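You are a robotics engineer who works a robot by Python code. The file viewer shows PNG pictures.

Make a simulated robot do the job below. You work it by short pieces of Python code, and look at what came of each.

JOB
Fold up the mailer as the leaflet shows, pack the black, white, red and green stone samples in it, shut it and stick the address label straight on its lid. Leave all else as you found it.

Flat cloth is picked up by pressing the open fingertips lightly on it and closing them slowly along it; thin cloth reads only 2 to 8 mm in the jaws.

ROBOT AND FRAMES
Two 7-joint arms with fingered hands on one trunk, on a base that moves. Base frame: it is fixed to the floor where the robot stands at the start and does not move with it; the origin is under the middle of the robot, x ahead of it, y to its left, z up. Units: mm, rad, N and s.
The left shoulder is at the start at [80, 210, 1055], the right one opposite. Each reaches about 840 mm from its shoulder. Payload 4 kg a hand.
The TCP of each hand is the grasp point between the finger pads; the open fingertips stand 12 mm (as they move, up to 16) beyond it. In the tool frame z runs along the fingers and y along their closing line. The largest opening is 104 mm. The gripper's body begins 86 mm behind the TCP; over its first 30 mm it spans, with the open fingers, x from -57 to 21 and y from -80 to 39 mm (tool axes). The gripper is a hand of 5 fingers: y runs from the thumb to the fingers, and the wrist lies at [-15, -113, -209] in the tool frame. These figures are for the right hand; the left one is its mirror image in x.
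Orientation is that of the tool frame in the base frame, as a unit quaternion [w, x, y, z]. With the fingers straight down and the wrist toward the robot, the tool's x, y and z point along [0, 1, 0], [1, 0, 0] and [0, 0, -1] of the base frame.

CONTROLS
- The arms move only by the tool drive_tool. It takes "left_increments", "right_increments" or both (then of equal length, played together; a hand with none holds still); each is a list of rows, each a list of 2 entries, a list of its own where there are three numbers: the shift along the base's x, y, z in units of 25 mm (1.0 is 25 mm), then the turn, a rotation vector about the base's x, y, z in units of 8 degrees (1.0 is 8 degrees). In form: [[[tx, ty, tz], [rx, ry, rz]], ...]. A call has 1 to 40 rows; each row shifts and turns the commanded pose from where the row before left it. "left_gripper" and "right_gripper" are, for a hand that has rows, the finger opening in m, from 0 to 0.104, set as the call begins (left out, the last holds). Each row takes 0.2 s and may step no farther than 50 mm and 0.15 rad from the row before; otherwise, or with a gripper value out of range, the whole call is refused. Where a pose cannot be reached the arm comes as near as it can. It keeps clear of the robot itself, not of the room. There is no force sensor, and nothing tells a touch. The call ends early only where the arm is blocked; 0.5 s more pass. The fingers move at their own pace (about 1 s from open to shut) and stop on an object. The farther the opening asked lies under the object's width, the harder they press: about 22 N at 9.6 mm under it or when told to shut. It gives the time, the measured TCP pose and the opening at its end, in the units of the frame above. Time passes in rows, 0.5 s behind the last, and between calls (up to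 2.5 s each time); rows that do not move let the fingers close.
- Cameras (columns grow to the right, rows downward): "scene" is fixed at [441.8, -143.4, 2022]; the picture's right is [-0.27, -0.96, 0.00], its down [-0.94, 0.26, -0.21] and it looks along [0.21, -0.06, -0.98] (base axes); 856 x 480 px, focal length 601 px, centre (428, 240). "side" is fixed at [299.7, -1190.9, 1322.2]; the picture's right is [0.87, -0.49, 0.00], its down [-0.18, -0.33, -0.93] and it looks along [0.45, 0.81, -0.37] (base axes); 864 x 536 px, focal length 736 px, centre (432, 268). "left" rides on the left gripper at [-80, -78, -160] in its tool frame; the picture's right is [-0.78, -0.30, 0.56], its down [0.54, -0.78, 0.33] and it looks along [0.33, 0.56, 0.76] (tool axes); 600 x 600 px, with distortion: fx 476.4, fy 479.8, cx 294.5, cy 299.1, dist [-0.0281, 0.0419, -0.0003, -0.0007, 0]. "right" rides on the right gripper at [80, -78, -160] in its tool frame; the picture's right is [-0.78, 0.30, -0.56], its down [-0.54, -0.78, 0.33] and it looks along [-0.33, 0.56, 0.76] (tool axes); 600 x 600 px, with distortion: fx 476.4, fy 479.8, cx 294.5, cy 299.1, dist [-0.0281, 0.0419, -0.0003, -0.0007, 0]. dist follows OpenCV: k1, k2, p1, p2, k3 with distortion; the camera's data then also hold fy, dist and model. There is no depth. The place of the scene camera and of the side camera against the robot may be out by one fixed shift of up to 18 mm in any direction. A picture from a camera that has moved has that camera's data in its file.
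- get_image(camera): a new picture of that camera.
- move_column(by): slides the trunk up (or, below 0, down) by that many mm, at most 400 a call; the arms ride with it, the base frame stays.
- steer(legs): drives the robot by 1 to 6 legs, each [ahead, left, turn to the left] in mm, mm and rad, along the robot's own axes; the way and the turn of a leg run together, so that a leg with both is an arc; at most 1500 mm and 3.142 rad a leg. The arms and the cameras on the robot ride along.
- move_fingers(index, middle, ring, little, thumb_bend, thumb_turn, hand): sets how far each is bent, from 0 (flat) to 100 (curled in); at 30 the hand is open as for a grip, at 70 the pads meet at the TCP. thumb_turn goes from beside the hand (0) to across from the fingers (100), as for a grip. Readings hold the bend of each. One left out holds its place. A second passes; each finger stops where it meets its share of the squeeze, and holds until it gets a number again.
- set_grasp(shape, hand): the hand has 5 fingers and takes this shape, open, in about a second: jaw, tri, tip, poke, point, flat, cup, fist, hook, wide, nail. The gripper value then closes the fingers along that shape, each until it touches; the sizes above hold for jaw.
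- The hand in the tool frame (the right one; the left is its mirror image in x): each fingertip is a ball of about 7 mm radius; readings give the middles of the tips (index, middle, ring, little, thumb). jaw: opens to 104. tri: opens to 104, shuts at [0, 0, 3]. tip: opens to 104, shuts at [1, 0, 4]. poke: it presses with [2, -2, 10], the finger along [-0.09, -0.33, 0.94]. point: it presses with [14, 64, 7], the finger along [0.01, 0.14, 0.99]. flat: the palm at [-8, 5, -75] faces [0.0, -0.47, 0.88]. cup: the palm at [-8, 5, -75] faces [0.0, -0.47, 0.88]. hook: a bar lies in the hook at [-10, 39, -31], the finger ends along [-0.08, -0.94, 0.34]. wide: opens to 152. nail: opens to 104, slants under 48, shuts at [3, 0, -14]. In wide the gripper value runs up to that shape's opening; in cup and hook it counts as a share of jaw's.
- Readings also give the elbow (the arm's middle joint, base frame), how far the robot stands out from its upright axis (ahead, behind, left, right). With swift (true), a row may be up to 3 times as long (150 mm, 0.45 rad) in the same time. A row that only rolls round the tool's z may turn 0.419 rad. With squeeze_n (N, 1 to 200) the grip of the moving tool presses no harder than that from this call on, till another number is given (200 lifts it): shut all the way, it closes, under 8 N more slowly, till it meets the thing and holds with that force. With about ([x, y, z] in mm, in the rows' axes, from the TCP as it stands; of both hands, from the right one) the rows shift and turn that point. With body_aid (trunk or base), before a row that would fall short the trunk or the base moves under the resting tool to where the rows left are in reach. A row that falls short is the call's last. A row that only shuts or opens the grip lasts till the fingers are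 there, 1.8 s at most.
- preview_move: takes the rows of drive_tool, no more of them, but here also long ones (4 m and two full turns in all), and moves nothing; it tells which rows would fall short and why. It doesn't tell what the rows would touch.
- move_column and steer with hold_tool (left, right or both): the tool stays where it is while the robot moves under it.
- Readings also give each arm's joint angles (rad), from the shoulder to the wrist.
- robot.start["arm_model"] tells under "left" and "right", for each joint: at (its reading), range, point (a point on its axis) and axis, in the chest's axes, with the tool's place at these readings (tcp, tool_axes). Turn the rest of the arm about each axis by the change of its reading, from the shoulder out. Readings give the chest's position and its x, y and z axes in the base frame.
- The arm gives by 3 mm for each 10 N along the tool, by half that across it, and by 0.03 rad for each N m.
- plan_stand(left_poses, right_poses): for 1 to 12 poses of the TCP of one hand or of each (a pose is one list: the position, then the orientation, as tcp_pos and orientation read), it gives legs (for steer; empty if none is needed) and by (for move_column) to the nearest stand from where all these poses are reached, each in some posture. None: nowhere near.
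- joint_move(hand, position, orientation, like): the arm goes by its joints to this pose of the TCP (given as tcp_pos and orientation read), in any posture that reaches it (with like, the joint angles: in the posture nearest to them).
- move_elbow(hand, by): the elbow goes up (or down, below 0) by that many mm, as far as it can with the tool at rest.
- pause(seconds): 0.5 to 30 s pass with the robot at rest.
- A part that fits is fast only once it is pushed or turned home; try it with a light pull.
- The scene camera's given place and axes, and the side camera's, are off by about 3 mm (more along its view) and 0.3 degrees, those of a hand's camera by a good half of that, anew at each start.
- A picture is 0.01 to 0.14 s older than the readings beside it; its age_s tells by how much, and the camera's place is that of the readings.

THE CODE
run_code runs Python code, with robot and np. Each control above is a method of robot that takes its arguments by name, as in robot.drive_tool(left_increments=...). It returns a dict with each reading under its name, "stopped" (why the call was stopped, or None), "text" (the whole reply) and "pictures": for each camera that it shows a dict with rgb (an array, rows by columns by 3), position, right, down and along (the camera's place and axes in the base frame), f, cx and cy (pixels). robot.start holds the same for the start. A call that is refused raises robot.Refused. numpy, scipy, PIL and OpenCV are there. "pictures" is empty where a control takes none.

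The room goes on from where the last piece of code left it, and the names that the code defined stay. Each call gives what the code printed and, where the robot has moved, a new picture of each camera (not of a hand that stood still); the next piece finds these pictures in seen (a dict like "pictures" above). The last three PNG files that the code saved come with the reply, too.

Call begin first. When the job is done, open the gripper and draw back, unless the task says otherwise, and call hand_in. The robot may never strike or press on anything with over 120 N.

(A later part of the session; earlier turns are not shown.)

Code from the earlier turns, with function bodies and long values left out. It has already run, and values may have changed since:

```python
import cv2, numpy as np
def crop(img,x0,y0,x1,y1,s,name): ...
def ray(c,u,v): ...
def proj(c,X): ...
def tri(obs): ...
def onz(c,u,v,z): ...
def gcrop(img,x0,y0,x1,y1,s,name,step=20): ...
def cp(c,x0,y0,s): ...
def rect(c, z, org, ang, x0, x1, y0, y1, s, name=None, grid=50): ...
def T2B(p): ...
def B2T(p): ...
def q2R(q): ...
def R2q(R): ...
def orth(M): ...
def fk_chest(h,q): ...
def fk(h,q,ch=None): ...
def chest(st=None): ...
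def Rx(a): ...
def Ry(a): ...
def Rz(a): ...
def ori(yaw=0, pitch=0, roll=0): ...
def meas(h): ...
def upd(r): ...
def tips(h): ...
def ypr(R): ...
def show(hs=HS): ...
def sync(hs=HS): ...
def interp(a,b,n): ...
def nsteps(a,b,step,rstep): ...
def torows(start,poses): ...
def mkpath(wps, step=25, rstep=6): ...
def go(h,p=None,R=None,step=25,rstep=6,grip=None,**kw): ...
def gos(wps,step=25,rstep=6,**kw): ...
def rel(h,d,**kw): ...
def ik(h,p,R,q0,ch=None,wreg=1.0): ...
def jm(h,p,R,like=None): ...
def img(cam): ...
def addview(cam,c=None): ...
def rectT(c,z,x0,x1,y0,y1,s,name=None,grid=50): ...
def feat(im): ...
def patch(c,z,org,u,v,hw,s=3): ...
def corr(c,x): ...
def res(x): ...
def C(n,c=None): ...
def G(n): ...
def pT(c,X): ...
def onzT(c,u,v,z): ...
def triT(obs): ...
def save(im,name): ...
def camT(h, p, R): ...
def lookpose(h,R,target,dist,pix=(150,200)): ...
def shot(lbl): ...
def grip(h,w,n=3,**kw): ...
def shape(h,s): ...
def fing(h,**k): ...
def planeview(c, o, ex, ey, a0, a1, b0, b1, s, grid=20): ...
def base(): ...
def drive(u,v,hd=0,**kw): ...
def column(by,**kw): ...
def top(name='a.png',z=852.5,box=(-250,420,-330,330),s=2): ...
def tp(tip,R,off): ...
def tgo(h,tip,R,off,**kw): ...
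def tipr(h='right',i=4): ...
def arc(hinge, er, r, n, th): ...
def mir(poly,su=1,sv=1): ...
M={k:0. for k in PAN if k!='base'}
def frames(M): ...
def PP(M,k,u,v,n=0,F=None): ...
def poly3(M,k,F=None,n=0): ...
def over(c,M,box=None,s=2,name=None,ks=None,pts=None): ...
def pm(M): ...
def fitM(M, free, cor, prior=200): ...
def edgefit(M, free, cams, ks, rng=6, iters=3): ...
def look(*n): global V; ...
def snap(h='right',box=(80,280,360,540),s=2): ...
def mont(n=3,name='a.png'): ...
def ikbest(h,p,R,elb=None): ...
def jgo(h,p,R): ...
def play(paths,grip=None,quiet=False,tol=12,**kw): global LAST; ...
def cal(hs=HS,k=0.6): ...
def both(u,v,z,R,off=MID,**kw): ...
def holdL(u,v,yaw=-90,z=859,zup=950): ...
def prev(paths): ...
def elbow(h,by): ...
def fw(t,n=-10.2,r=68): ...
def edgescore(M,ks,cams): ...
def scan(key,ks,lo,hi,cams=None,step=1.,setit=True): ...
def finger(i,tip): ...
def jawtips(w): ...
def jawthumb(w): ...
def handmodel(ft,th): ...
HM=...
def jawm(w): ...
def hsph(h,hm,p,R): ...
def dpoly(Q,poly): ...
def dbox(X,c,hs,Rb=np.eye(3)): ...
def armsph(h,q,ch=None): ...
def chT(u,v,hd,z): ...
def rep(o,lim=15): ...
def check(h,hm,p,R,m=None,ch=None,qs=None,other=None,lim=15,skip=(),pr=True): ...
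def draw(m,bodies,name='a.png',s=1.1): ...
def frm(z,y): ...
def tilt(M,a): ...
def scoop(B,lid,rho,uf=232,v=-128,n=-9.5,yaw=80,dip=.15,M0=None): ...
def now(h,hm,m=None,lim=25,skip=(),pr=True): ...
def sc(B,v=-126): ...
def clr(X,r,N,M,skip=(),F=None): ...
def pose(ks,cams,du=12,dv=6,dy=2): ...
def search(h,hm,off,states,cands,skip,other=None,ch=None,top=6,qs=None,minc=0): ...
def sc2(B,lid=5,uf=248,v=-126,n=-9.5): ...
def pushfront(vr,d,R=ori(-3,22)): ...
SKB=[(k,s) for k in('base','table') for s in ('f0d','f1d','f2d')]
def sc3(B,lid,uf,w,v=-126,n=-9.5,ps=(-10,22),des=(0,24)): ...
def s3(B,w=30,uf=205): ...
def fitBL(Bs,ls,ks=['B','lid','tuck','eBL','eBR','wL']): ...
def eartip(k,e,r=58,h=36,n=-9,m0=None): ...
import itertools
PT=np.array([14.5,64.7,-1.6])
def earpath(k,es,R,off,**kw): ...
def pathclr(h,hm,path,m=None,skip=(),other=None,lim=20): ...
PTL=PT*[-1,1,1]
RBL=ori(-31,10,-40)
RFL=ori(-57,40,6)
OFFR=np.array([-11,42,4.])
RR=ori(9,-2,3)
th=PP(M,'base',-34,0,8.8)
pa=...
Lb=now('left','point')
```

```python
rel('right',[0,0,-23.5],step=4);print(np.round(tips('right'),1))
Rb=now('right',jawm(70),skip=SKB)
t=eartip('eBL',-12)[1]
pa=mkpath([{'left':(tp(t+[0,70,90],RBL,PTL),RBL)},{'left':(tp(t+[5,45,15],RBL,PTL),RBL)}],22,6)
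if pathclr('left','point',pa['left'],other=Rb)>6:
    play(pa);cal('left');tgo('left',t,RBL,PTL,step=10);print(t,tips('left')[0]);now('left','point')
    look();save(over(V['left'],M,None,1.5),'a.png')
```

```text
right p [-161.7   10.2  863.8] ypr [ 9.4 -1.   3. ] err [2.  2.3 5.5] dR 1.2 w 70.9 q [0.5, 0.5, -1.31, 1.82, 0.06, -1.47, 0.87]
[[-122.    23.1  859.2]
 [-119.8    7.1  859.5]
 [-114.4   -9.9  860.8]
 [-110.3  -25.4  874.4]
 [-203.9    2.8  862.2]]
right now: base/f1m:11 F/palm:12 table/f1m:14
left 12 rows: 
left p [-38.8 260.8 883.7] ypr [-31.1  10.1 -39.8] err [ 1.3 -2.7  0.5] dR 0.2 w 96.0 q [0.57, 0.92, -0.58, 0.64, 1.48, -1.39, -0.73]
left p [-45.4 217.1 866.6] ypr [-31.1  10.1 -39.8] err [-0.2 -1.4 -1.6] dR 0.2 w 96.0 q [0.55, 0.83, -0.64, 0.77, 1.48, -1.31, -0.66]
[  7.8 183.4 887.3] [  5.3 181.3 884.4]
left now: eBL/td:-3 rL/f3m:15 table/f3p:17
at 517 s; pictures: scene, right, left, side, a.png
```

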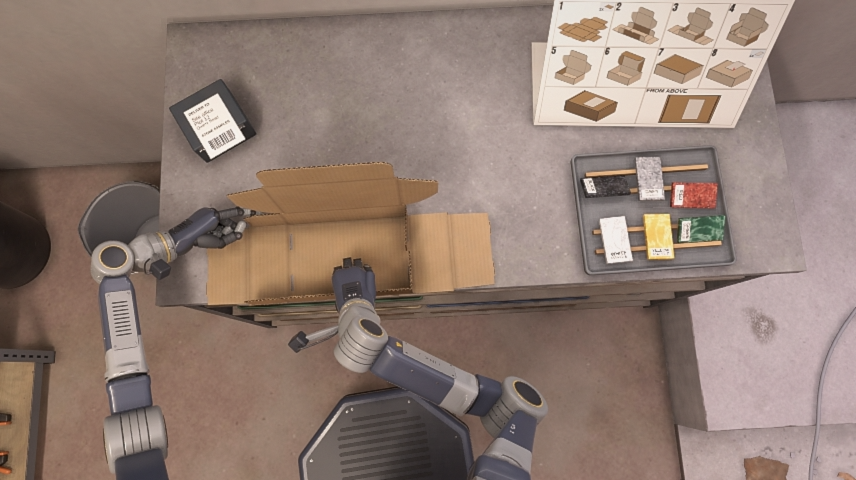

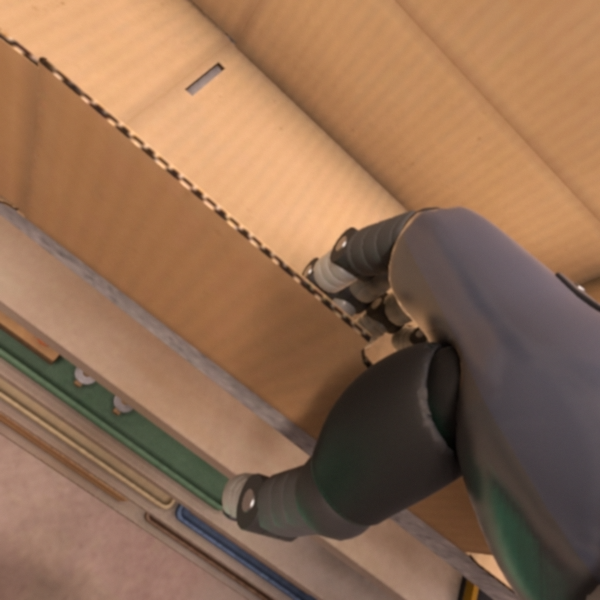

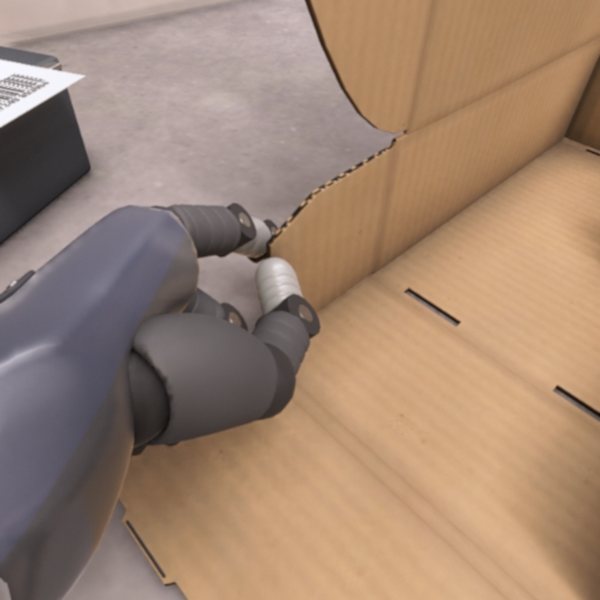

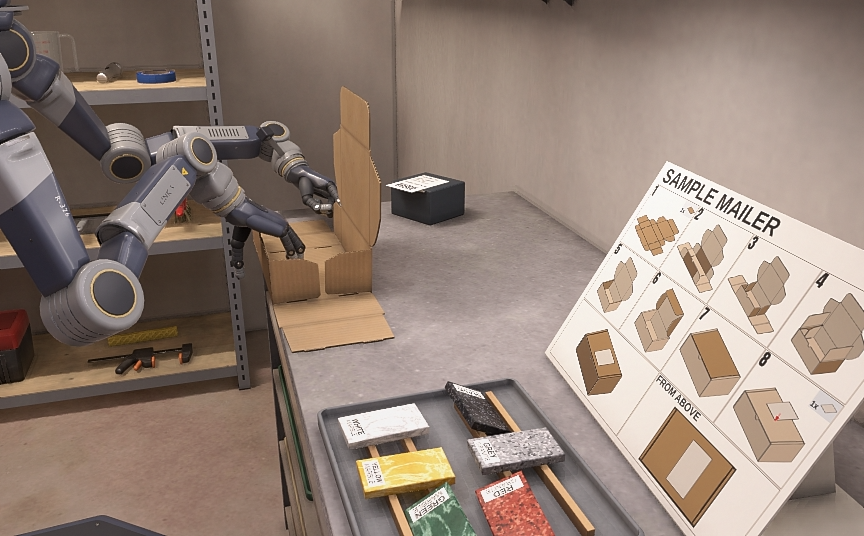

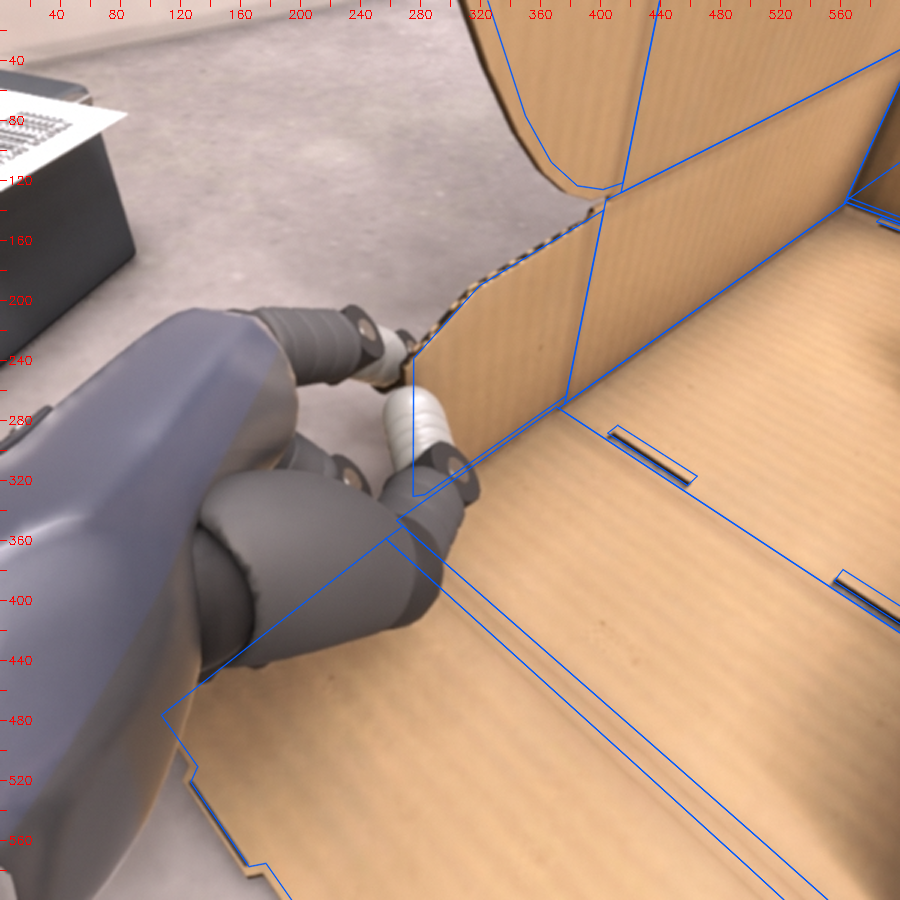

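```python
M['B']=90.5
play({'left':earpath('eBL',np.arange(-6,80.1,5.4),RBL,PTL,h=37,r=60)})
look('scene','left','side');M['eBL']=78
pose(['base','sL','sR','rR','B','lid','tuck','wL','wR'],['scene','side'],6,4,2)
scan('eBL',['eBL'],60,95,cams=['scene','left'])
save(over(V['scene'],M,(200,140,520,320),3),'b.png')
```

```text
left p [-122.2  186.8  868.8] ypr [-31.1  10.2 -39.9] err [-0.8  1.  -0.1] dR 0.2 w 96.0 q [0.77, 0.55, -0.73, 1.23, 1.34, -1.36, -0.49]
pose {'u': -91.2, 'v': 10.1, 'yaw': 1.0}
eBL [(76.0, 8.5), (80.0, 3.8), (60.0, 1.0)]
at 520 s; pictures: scene, left, side, b.png
```

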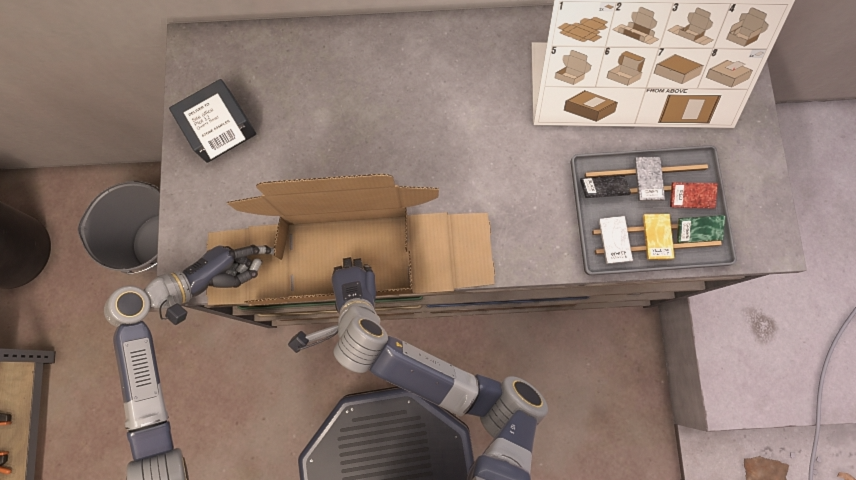

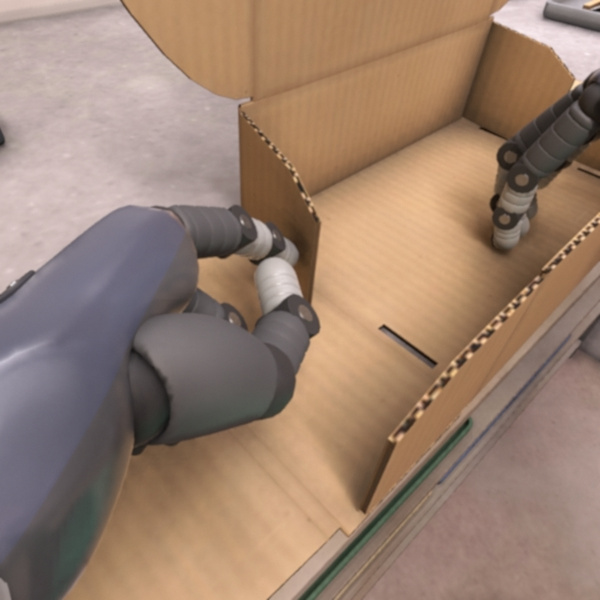

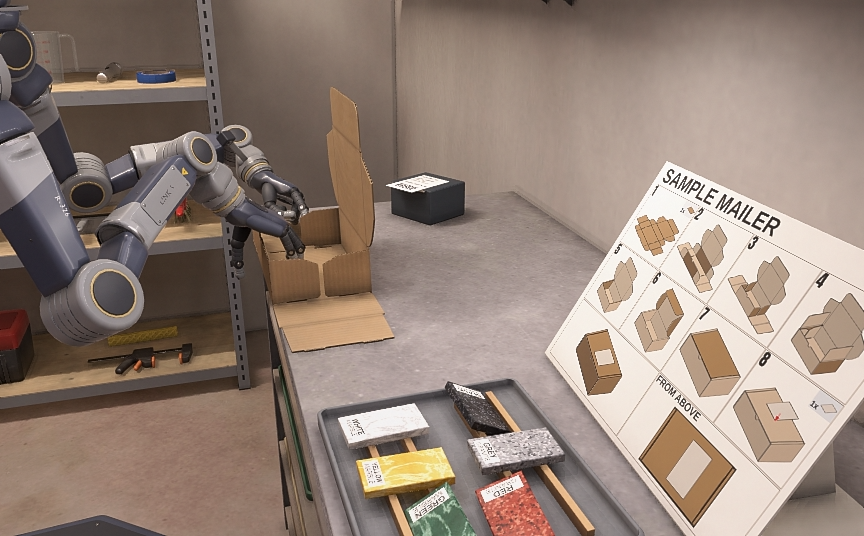

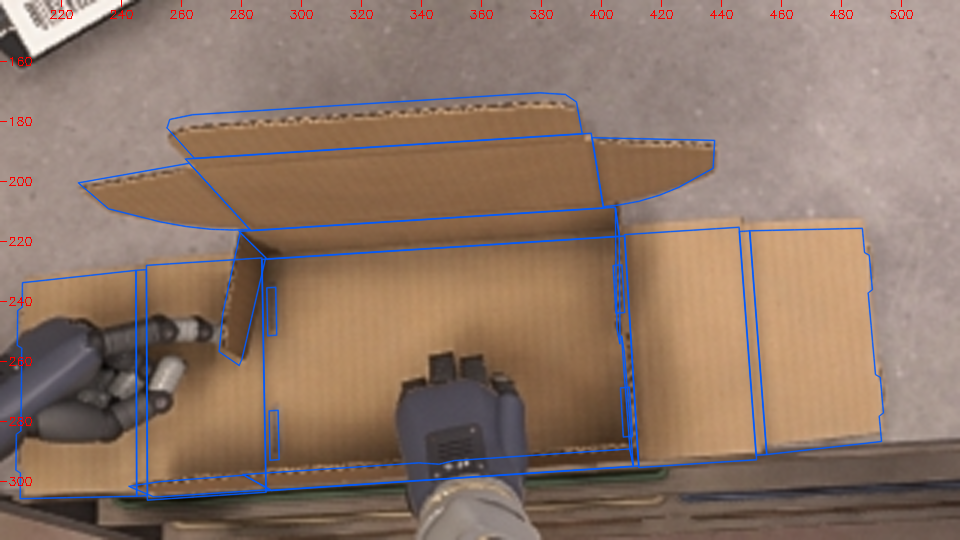

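```python
M.update(u=-87,v=6.3,yaw=1.6)
FLAT=['base','sL','rL','sR','rR']
pose(FLAT,['scene','side'],2,2,1);M['B'],_=fitBL(np.arange(86,96,.5),[-1],['B','lid','tuck','wL','wR'])
M['B']=min(M['B'],91)
play({'left':earpath('eBL',list(np.arange(82,133,5))+[135,137.5,137.5],RBL,PTL,h=37,r=59)})
look('scene','left');scan('eBL',['eBL'],115,145,cams=['scene','left'])
play({'left':earpath('eBL',np.arange(133,75,-5),RBL,PTL,h=37,r=59)})
look('scene','left','side');pose(FLAT,['scene','side'],2,2,1);M['B'],_=fitBL(np.arange(86,96,.5),[-1],['B','lid','tuck','wL','wR'])
scan('eBL',['eBL'],80,110,cams=['scene','left'])
save(over(V['left'],M,None,1.5),'a.png');save(over(V['scene'],M,(200,140,520,320),3),'b.png')
```

```text
pose {'u': -87.8, 'v': 7.1, 'yaw': 1.6}
[(216.4, 92.5, -1.0), (206.4, 92.0, -1.0), (192.2, 93.0, -1.0), (168.0, 91.5, -1.0), (150.6, 93.5, -1.0), (136.5, 91.0, -1.0)]
left p [-110.   126.3  868. ] ypr [-31.3  10.4 -39.8] err [ 1.6  1.1 -0.5] dR 0.4 w 0.0 q [0.65, 0.52, -0.75, 1.27, 1.29, -1.24, -0.39]
eBL [(134.0, 8.4), (116.0, 0.1), (124.0, -1.9)]
left p [-122.2  184.8  867.8] ypr [-31.2  10.2 -39.9] err [ 0.3  1.5 -0.6] dR 0.2 w 0.0 q [0.75, 0.54, -0.7, 1.23, 1.32, -1.36, -0.49]
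pose {'u': -87.8, 'v': 6.8, 'yaw': 1.6}
[(219.4, 89.5, -1.0), (207.7, 90.0, -1.0), (196.4, 89.0, -1.0), (168.9, 90.5, -1.0), (153.8, 88.5, -1.0), (135.9, 91.0, -1.0)]
eBL [(89.0, 19.9), (110.0, -2.6), (103.0, -2.8)]
at 526 s; pictures: scene, left, side, a.png, b.png
```

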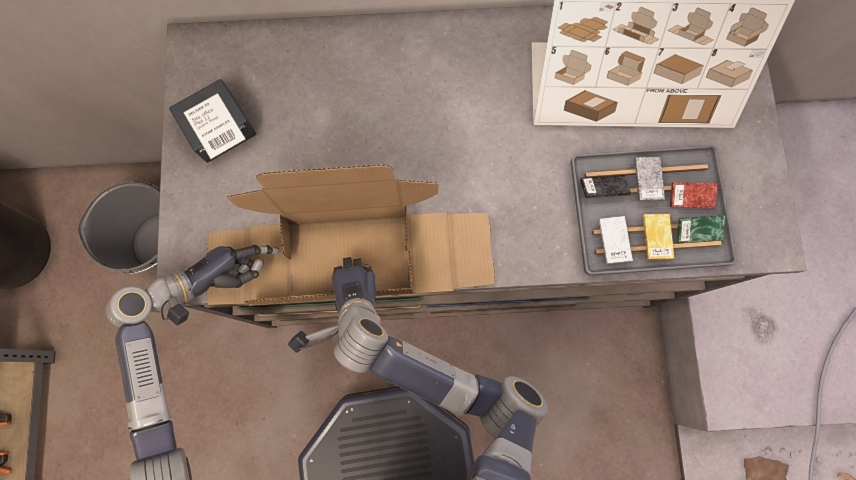

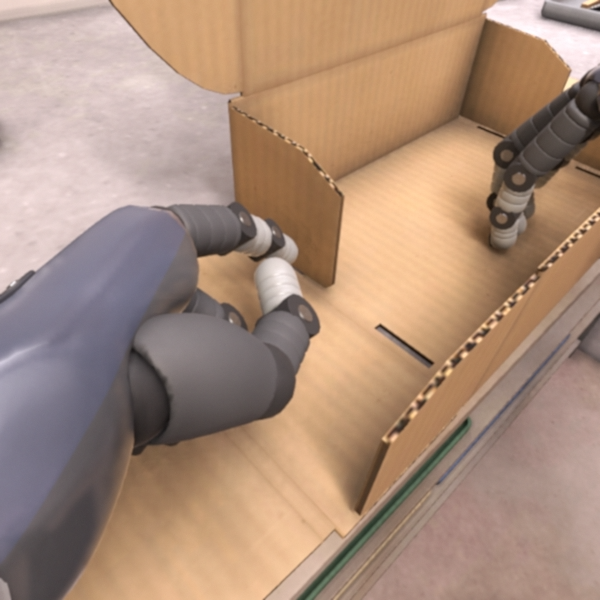

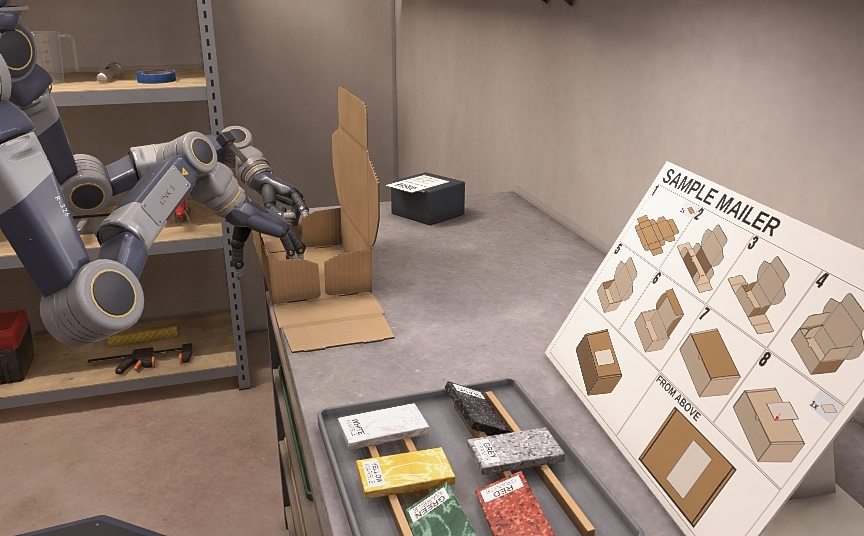

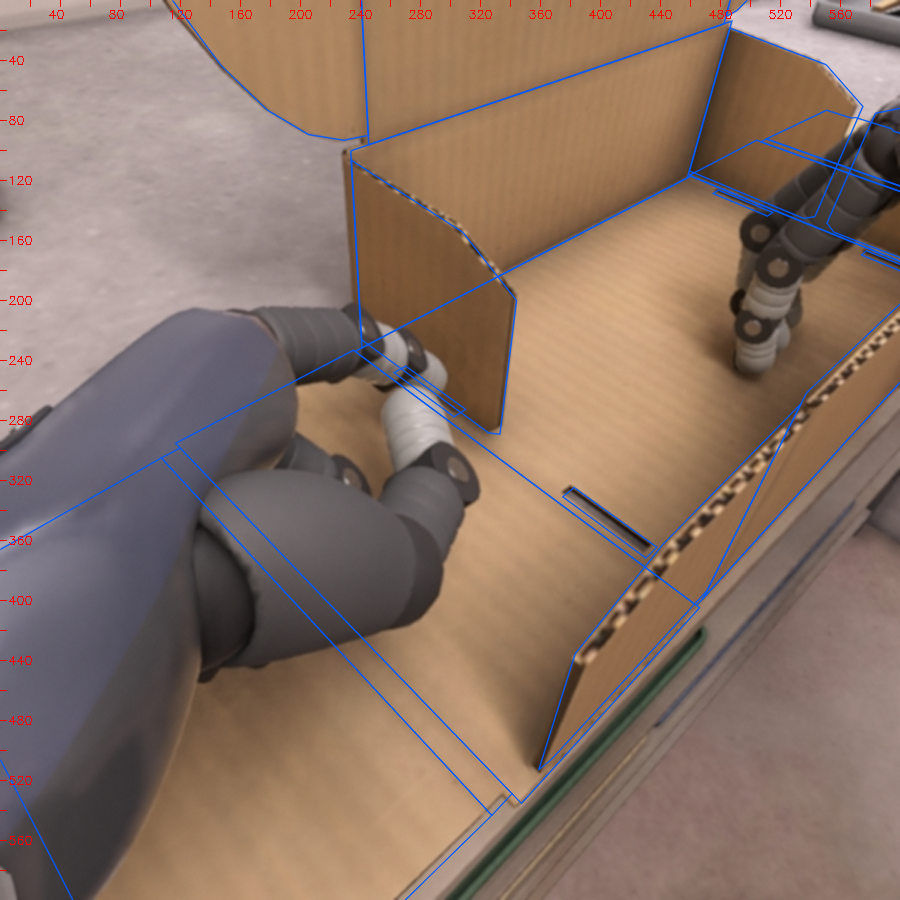

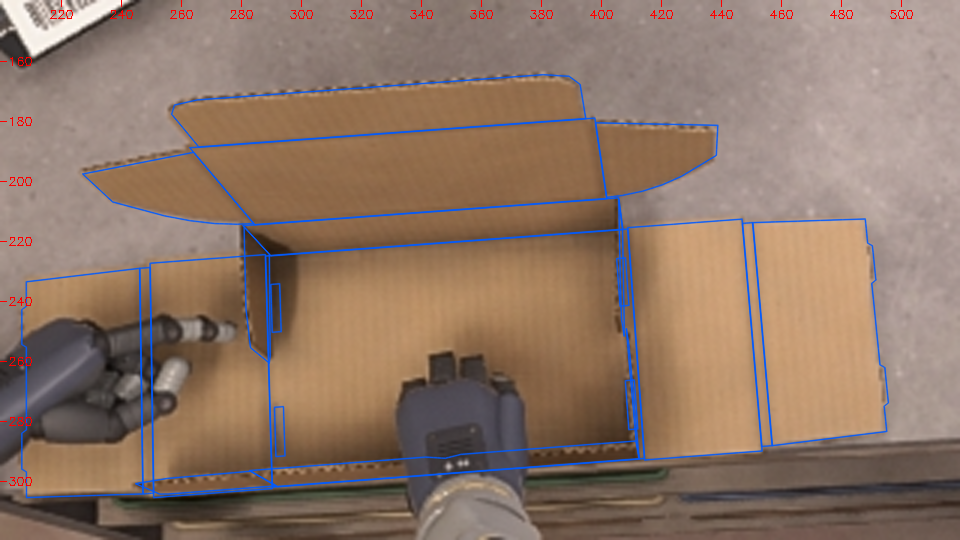

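```python
play({'left':earpath('eBL',list(np.arange(85,136,6))+[138,141.5,141.5]+list(np.arange(136,75,-6)),RBL,PTL,h=37,r=59)})
look('scene','left');scan('eBL',['eBL'],80,110,cams=['scene','left'])
t0=eartip('eFL',-12,h=36)[1];tnow=tips('left')[0]
way=[{'left':(tp(tnow+[0,70,50],RBL,PTL),RBL)},{'left':(tp(t0+[30,75,60],RFL,PTL),RFL)},{'left':(tp(t0+[-8,50,10],RFL,PTL),RFL)}]
pa=mkpath(way,22,6)
if pathclr('left','point',pa['left'],other=Rb)>6:
    play(pa); cal('left'); tgo('left',t0,RFL,PTL,step=10); now('left','point')
    look(); save(over(V['left'],M,None,1.5),'b.png')
```

```text
left p [-119.6  187.6  870.6] ypr [-31.3  10.3 -39.8] err [1.3 2.6 0.8] dR 0.4 w 0.0 q [0.75, 0.55, -0.7, 1.23, 1.33, -1.37, -0.49]
eBL [(94.0, 12.7), (83.0, -1.7)]
left 18 rows: 
left p [-209.9  279.   856.9] ypr [-57.   40.2   6. ] err [-0.  -0.4  0.1] dR 0.2 w 0.0 q [1.18, 0.26, -0.56, 1.33, 1.48, -1.7, -1.72]
left p [-201.2  231.   846.5] ypr [-57.   40.2   6. ] err [ 0.7  1.7 -0.3] dR 0.2 w 0.0 q [1.13, 0.15, -0.59, 1.41, 1.43, -1.61, -1.72]
left now: eFL/f0d:11
at 538 s; pictures: scene, left, side, b.png
```

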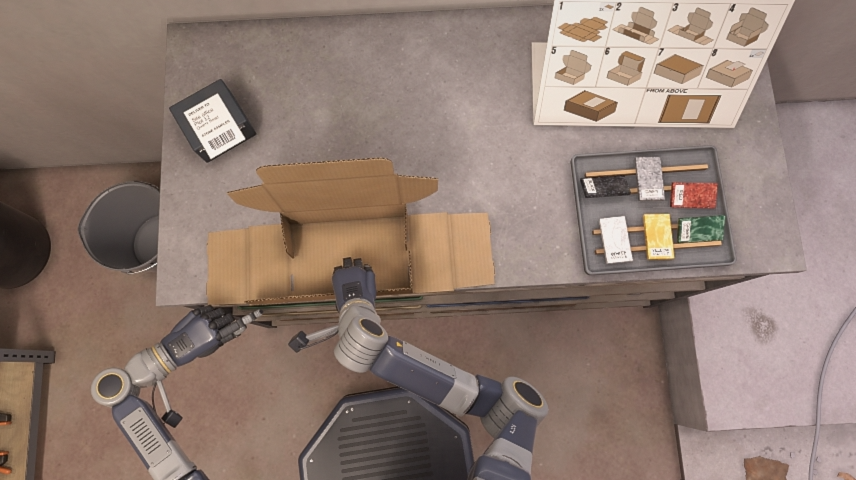

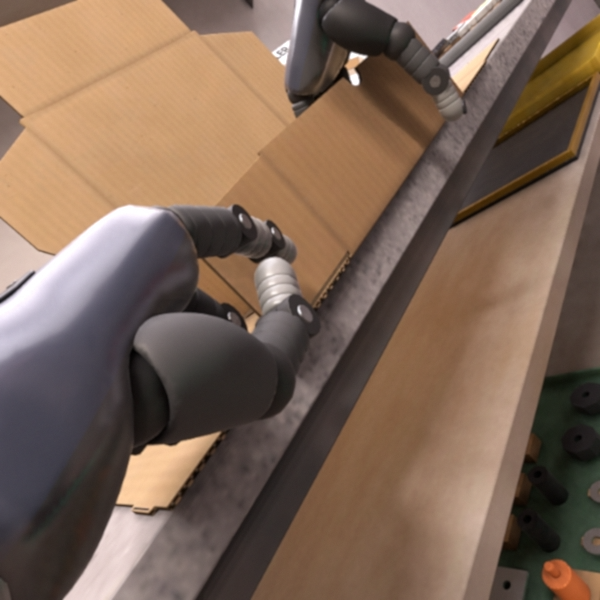

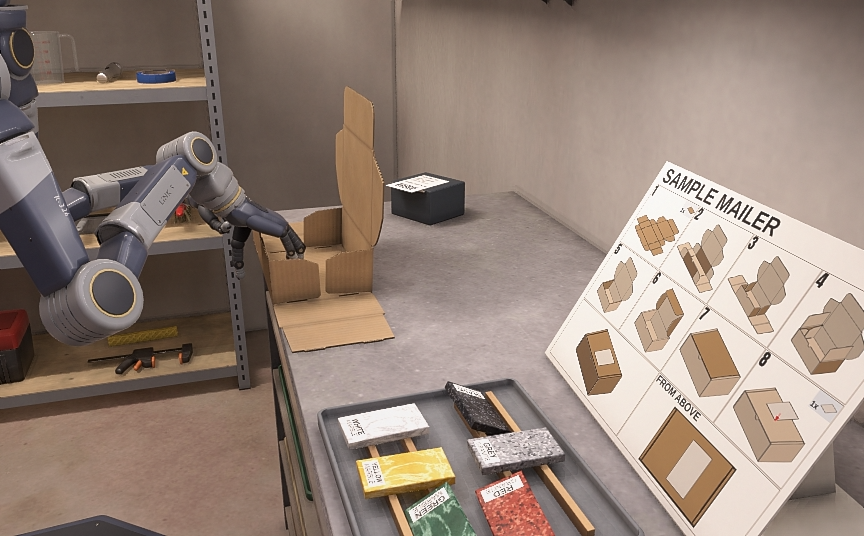

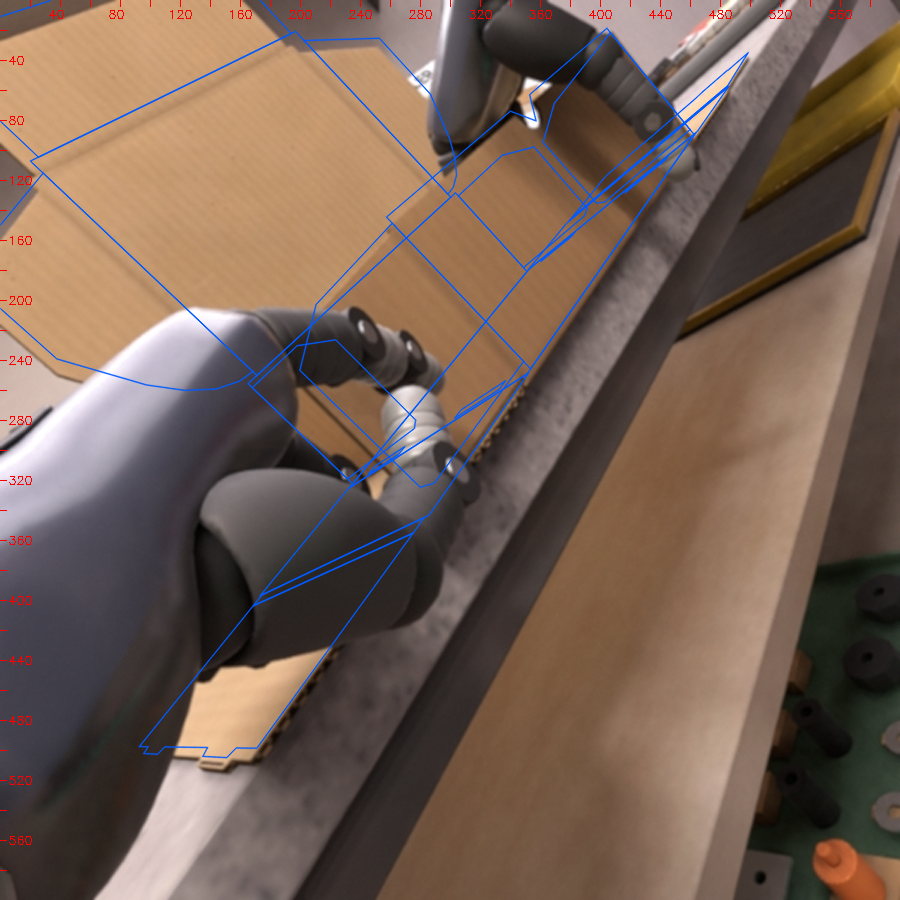

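```python
M['B']=88.5
play({'left':earpath('eFL',np.arange(-8,80.1,5.5),RFL,PTL,h=40,r=60)})
look('scene','left','side');M['eFL']=78
pose(FLAT,['scene','side'],8,6,5)
scan('eFL',['eFL'],55,95,cams=['scene','left'])
save(over(V['scene'],M,(200,140,520,320),3),'b.png')
```

```text
left p [-122.5  196.7  849. ] ypr [-57.1  40.2   5.9] err [ 0.   0.8 -0.4] dR 0.3 w 96.1 q [0.88, 0.34, -0.67, 1.24, 1.56, -1.32, -1.68]
pose {'u': -87.5, 'v': 8.8, 'yaw': 1.6}
eFL [(80.0, 8.1), (62.0, 2.0), (60.0, 2.0)]
at 541 s; pictures: scene, left, side, b.png
```

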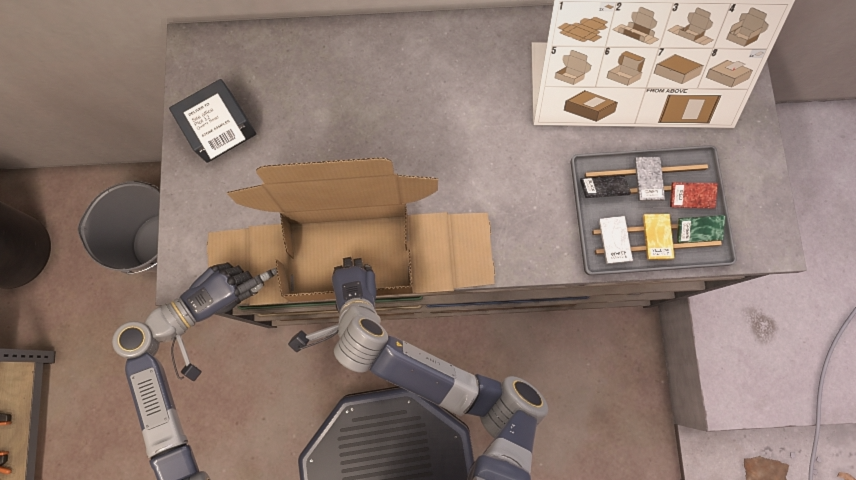

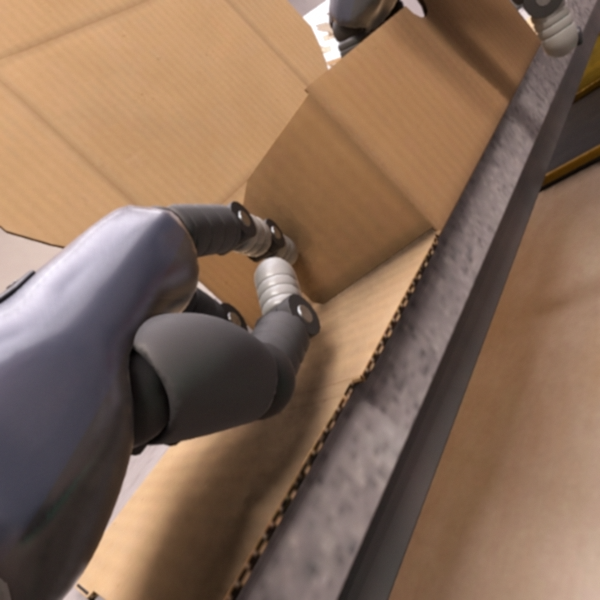

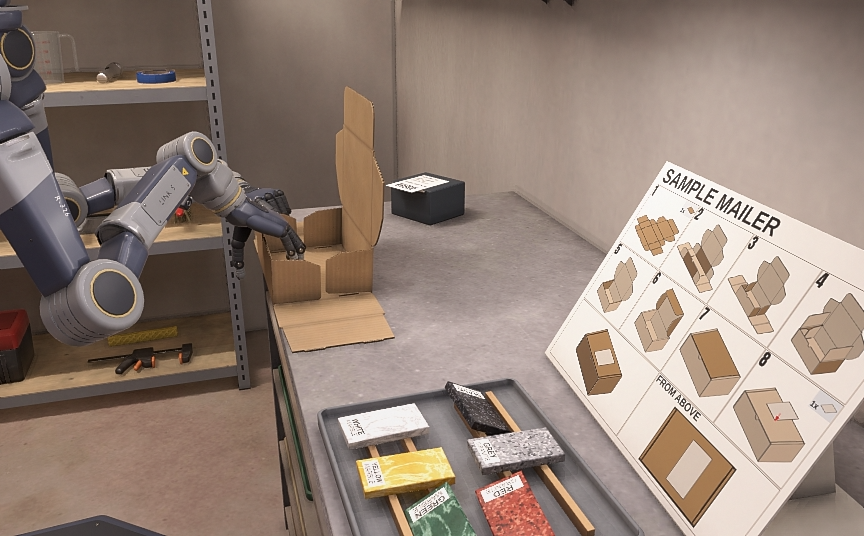

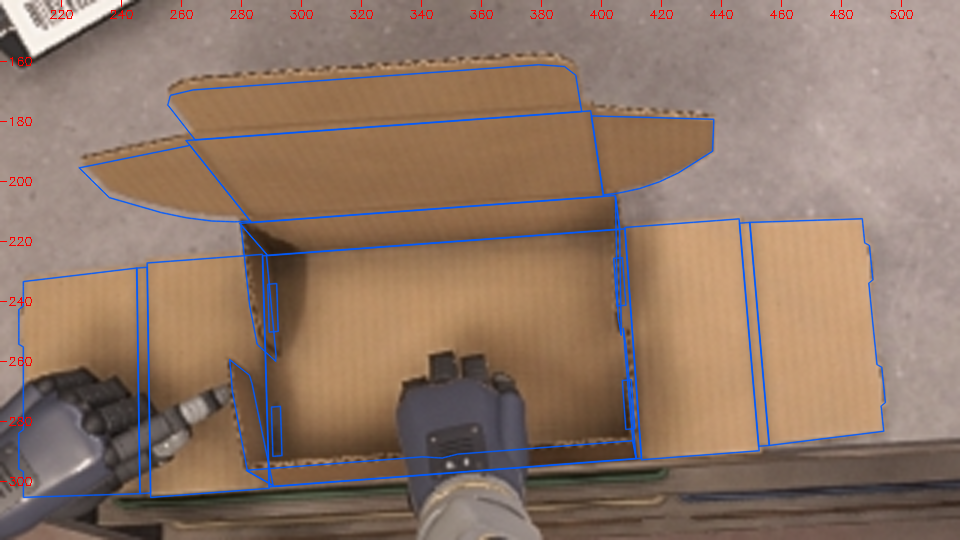

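```python
M['v']=7;M['F']=92
play({'left':earpath('eFL',list(np.arange(84,135,5))+[138,141,141],RFL,PTL,h=40,r=60)})
look('scene','left');scan('eFL',['eFL'],115,148,cams=['scene','left'])
play({'left':earpath('eFL',np.arange(136,75,-5),RFL,PTL,h=40,r=60)})
look('scene','left','side');pose(FLAT,['scene','side'],2,2,1);M['B'],_=fitBL(np.arange(84,96,.5),[-1],['B','lid','tuck','wL','wR'])
scan('eFL',['eFL'],80,110,cams=['scene','left'])
save(over(V['left'],M,None,1.5),'a.png');save(over(V['scene'],None,(260,190,440,320),5),'b.png')
```

```text
left p [-132.5  137.5  848.8] ypr [-56.9  40.2   5.7] err [ 0.2  1.9 -0. ] dR 0.3 w 96.1 q [0.83, 0.21, -0.7, 1.38, 1.48, -1.22, -1.63]
eFL [(126.0, 5.9), (121.0, 4.1), (139.0, 3.0)]
left p [-123.5  200.7  848.1] ypr [-56.9  40.1   6.1] err [-0.3  0.6 -0.4] dR 0.2 w 96.1 q [0.9, 0.34, -0.69, 1.23, 1.57, -1.32, -1.69]
pose {'u': -87.5, 'v': 7.2, 'yaw': 1.6}
[(219.1, 87.5, -1.0), (205.4, 87.0, -1.0), (196.4, 88.0, -1.0), (169.3, 86.5, -1.0), (157.8, 88.5, -1.0), (140.0, 86.0, -1.0)]
eFL [(90.0, 15.9), (108.0, -1.9), (99.0, -3.0)]
at 547 s; pictures: scene, left, side, a.png, b.png
```

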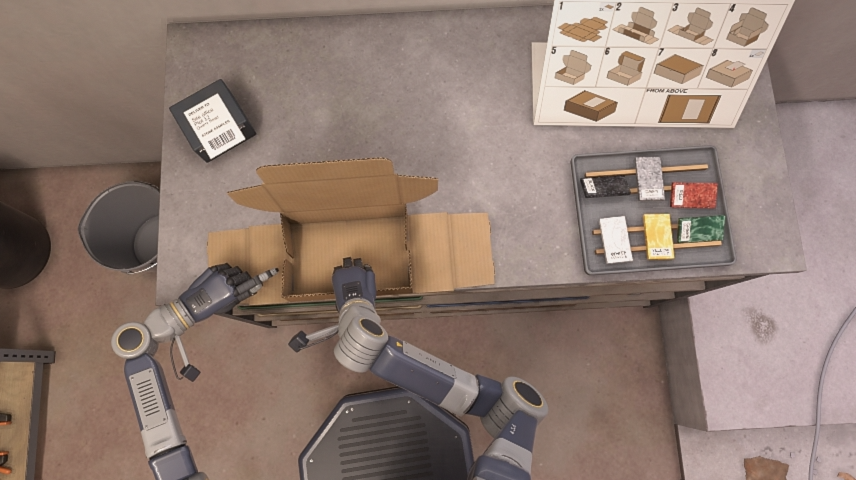

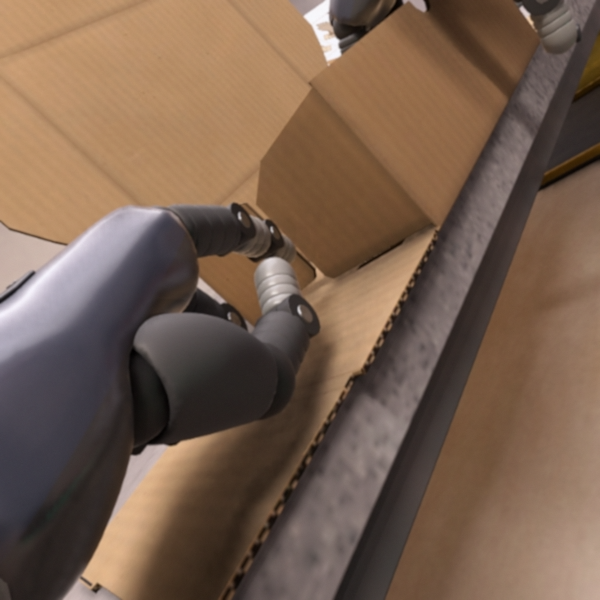

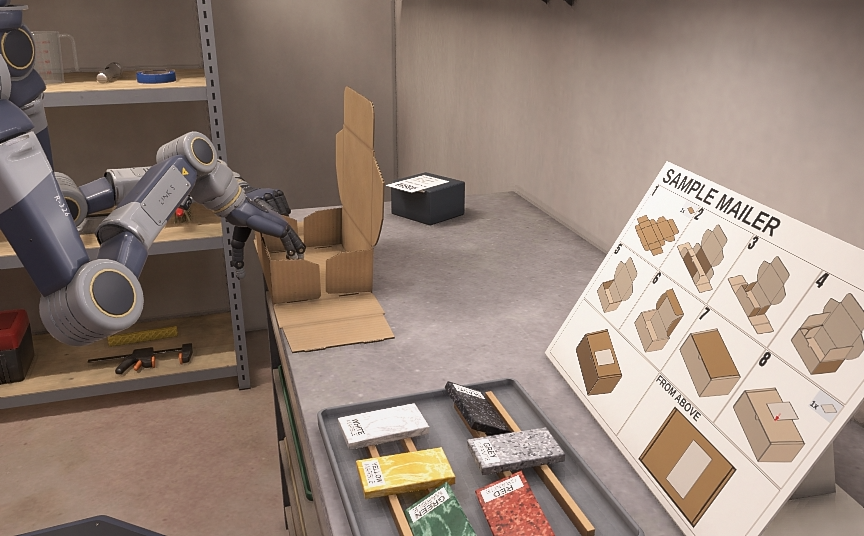

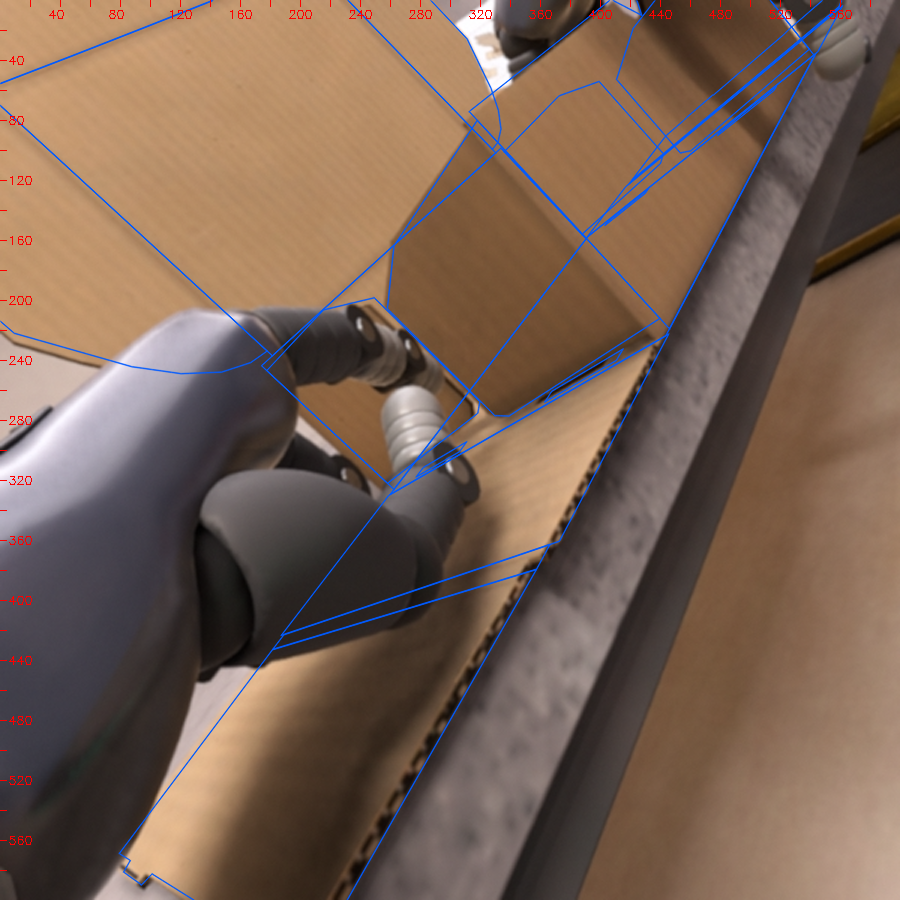

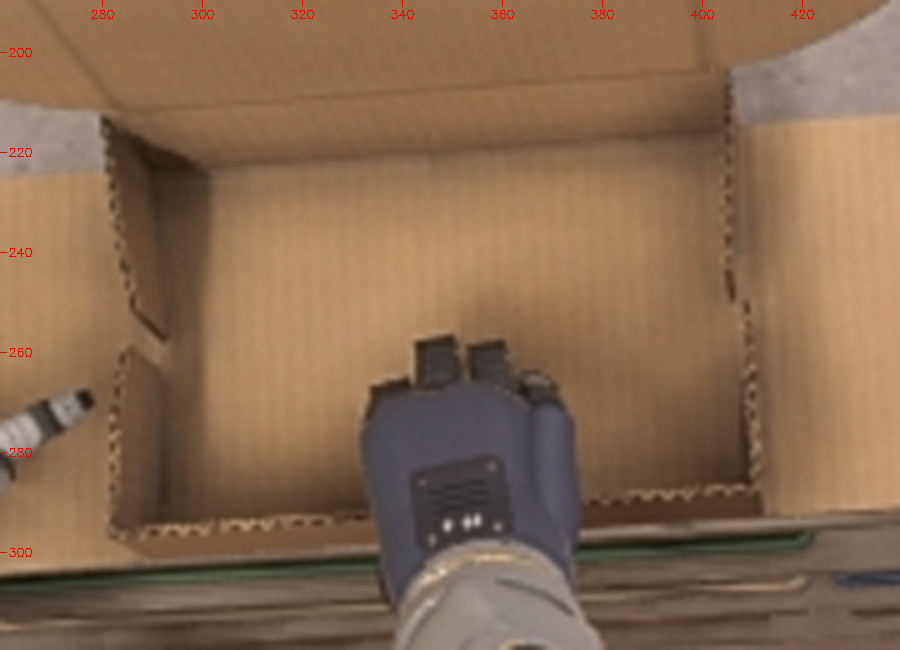

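```python
M['eFL']=91
rel('left',[0,50,20],quiet=True); rel('left',[-60,60,90],quiet=True)
M2={**M,'u':-104}
def sidetip(m0,sd,s,p=0,r=0,pan='r',vf=262,uu=-62,n=-9):
    m={**m0,'s'+sd:s,'p'+sd:p,'r'+sd:r};sv=1 if sd=='L' else -1
    return m,PP(m,pan+sd,uu,sv*vf,n)
Rb2,_=check('right',jawm(70),tp(PP(M2,'base',-30,-10,8.8),RR,OFFR),RR,M2,skip=SKB,lim=20)
st=[sidetip(M2,'L',s,min(s/5,5),min(s/5,5)) for s in (0,10,30,50,70,90)]
for hm,off in (('point',PTL),('poke',np.array([-2,2,4.]))):
    print(hm)
    cands=list(itertools.product((-60,-45,-30,-15,0,15),(45,60,75,90),(-60,-40,-20,0,20,40)))
    search('left',HM[hm],off,st,cands,[('rL','f0d'),('table','f0d')],other=Rb2,top=8)
```

```text
right [-177.    0.  866.] ik 0 [0.5, 0.4, -1.3, 1.9, 0.0, -1.5, 0.8] F/tb:11 base/f1m:12 table/f1m:15
point
(-15, 90, -60) 0 rL/f0m [[0.5, -0.2, -0.5, 0.9, 0.1, 1.2, 0.9], [0.5, -0.4, -0.9, 1.5, 0.5, 0.9, 0.3]]
(-30, 90, -60) -0 rL/f0m [[1.7, -0.4, -0.7, 0.9, 1.9, -1.4, -1.5], [0.1, -0.4, -0.5, 1.6, 0.3, 0.7, 0.7]]
(-60, 90, -60) -0 rL/f0m [[1.1, 0.1, -0.5, 0.7, 2.1, -1.6, -1.3], [1.2, -0.5, -0.6, 1.6, 1.7, -1.3, -0.9]]
(-45, 90, -60) -0 rL/f0m [[1.5, -0.1, -0.7, 0.9, 2.1, -1.4, -1.4], [1.3, -0.7, -0.6, 1.6, 1.8, -1.2, -1.2]]
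(-15, 90, -40) -1 rL/f0m [[0.9, -0.0, -0.9, 0.6, 0.0, 1.5, 0.8], [0.4, -0.3, -0.7, 1.4, 0.3, 1.0, 0.3]]
(15, 75, -60) -1 rL/f0m [[0.7, -0.2, -0.9, 1.0, 0.6, 1.1, 0.5], [0.9, -0.6, -1.3, 1.4, 0.6, 1.1, -0.1]]
(-30, 90, -40) -1 rL/f0m [[0.8, 0.1, -0.5, 0.5, 2.7, -1.5, -2.1], [1.5, -0.8, -0.6, 1.4, 1.9, -1.4, -1.8]]
(-45, 90, -40) -1 rL/f0m [[0.6, 0.2, -0.1, 0.4, 2.3, -1.7, -1.9], [1.4, -0.6, -0.7, 1.4, 1.9, -1.4, -1.5]]
poke
(-15, 90, 40) -2 rL/f0m [[0.8, 0.2, -0.2, 0.8, 2.1, -1.8, -3.0], [1.3, -0.4, -0.8, 1.6, 1.8, -1.4, -2.7]]
(-30, 90, 40) -3 rL/f0m [[0.7, 0.4, -0.2, 0.5, 2.0, -2.0, -3.0], [1.1, -0.1, -0.8, 1.5, 2.0, -1.5, -2.6]]
(0, 90, -60) -3 rL/f0m [[0.6, -0.3, -0.6, 1.1, 0.4, 1.1, 0.7], [0.7, -0.5, -1.1, 1.6, 0.6, 1.0, 0.0]]
(-15, 90, -60) -3 rL/f0m [[0.4, -0.2, -0.2, 1.1, -0.0, 1.0, 1.1], [0.4, -0.5, -0.7, 1.7, 0.5, 0.7, 0.3]]
(-15, 90, 20) -4 rL/f0m [[0.9, 0.1, -0.4, 0.7, 2.3, -1.7, -2.8], [1.4, -0.5, -0.8, 1.6, 1.9, -1.5, -2.5]]
(15, 90, -40) -4 rL/f0m [[0.8, -0.1, -1.0, 0.9, 0.6, 1.4, 0.2], [0.9, -0.4, -1.3, 1.4, 0.5, 1.3, -0.3]]
(0, 90, -40) -4 rL/f0m [[0.6, -0.2, -0.5, 1.0, 0.2, 1.3, 0.6], [0.6, -0.4, -0.9, 1.5, 0.5, 1.0, -0.0]]
(-30, 90, -60) -4 rL/f0m [[1.7, -0.3, -0.7, 1.1, 2.0, -1.3, -1.3], [0.1, -0.4, -0.3, 1.8, 0.2, 0.5, 0.8]]
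at 550 s; pictures: scene, left, side
```

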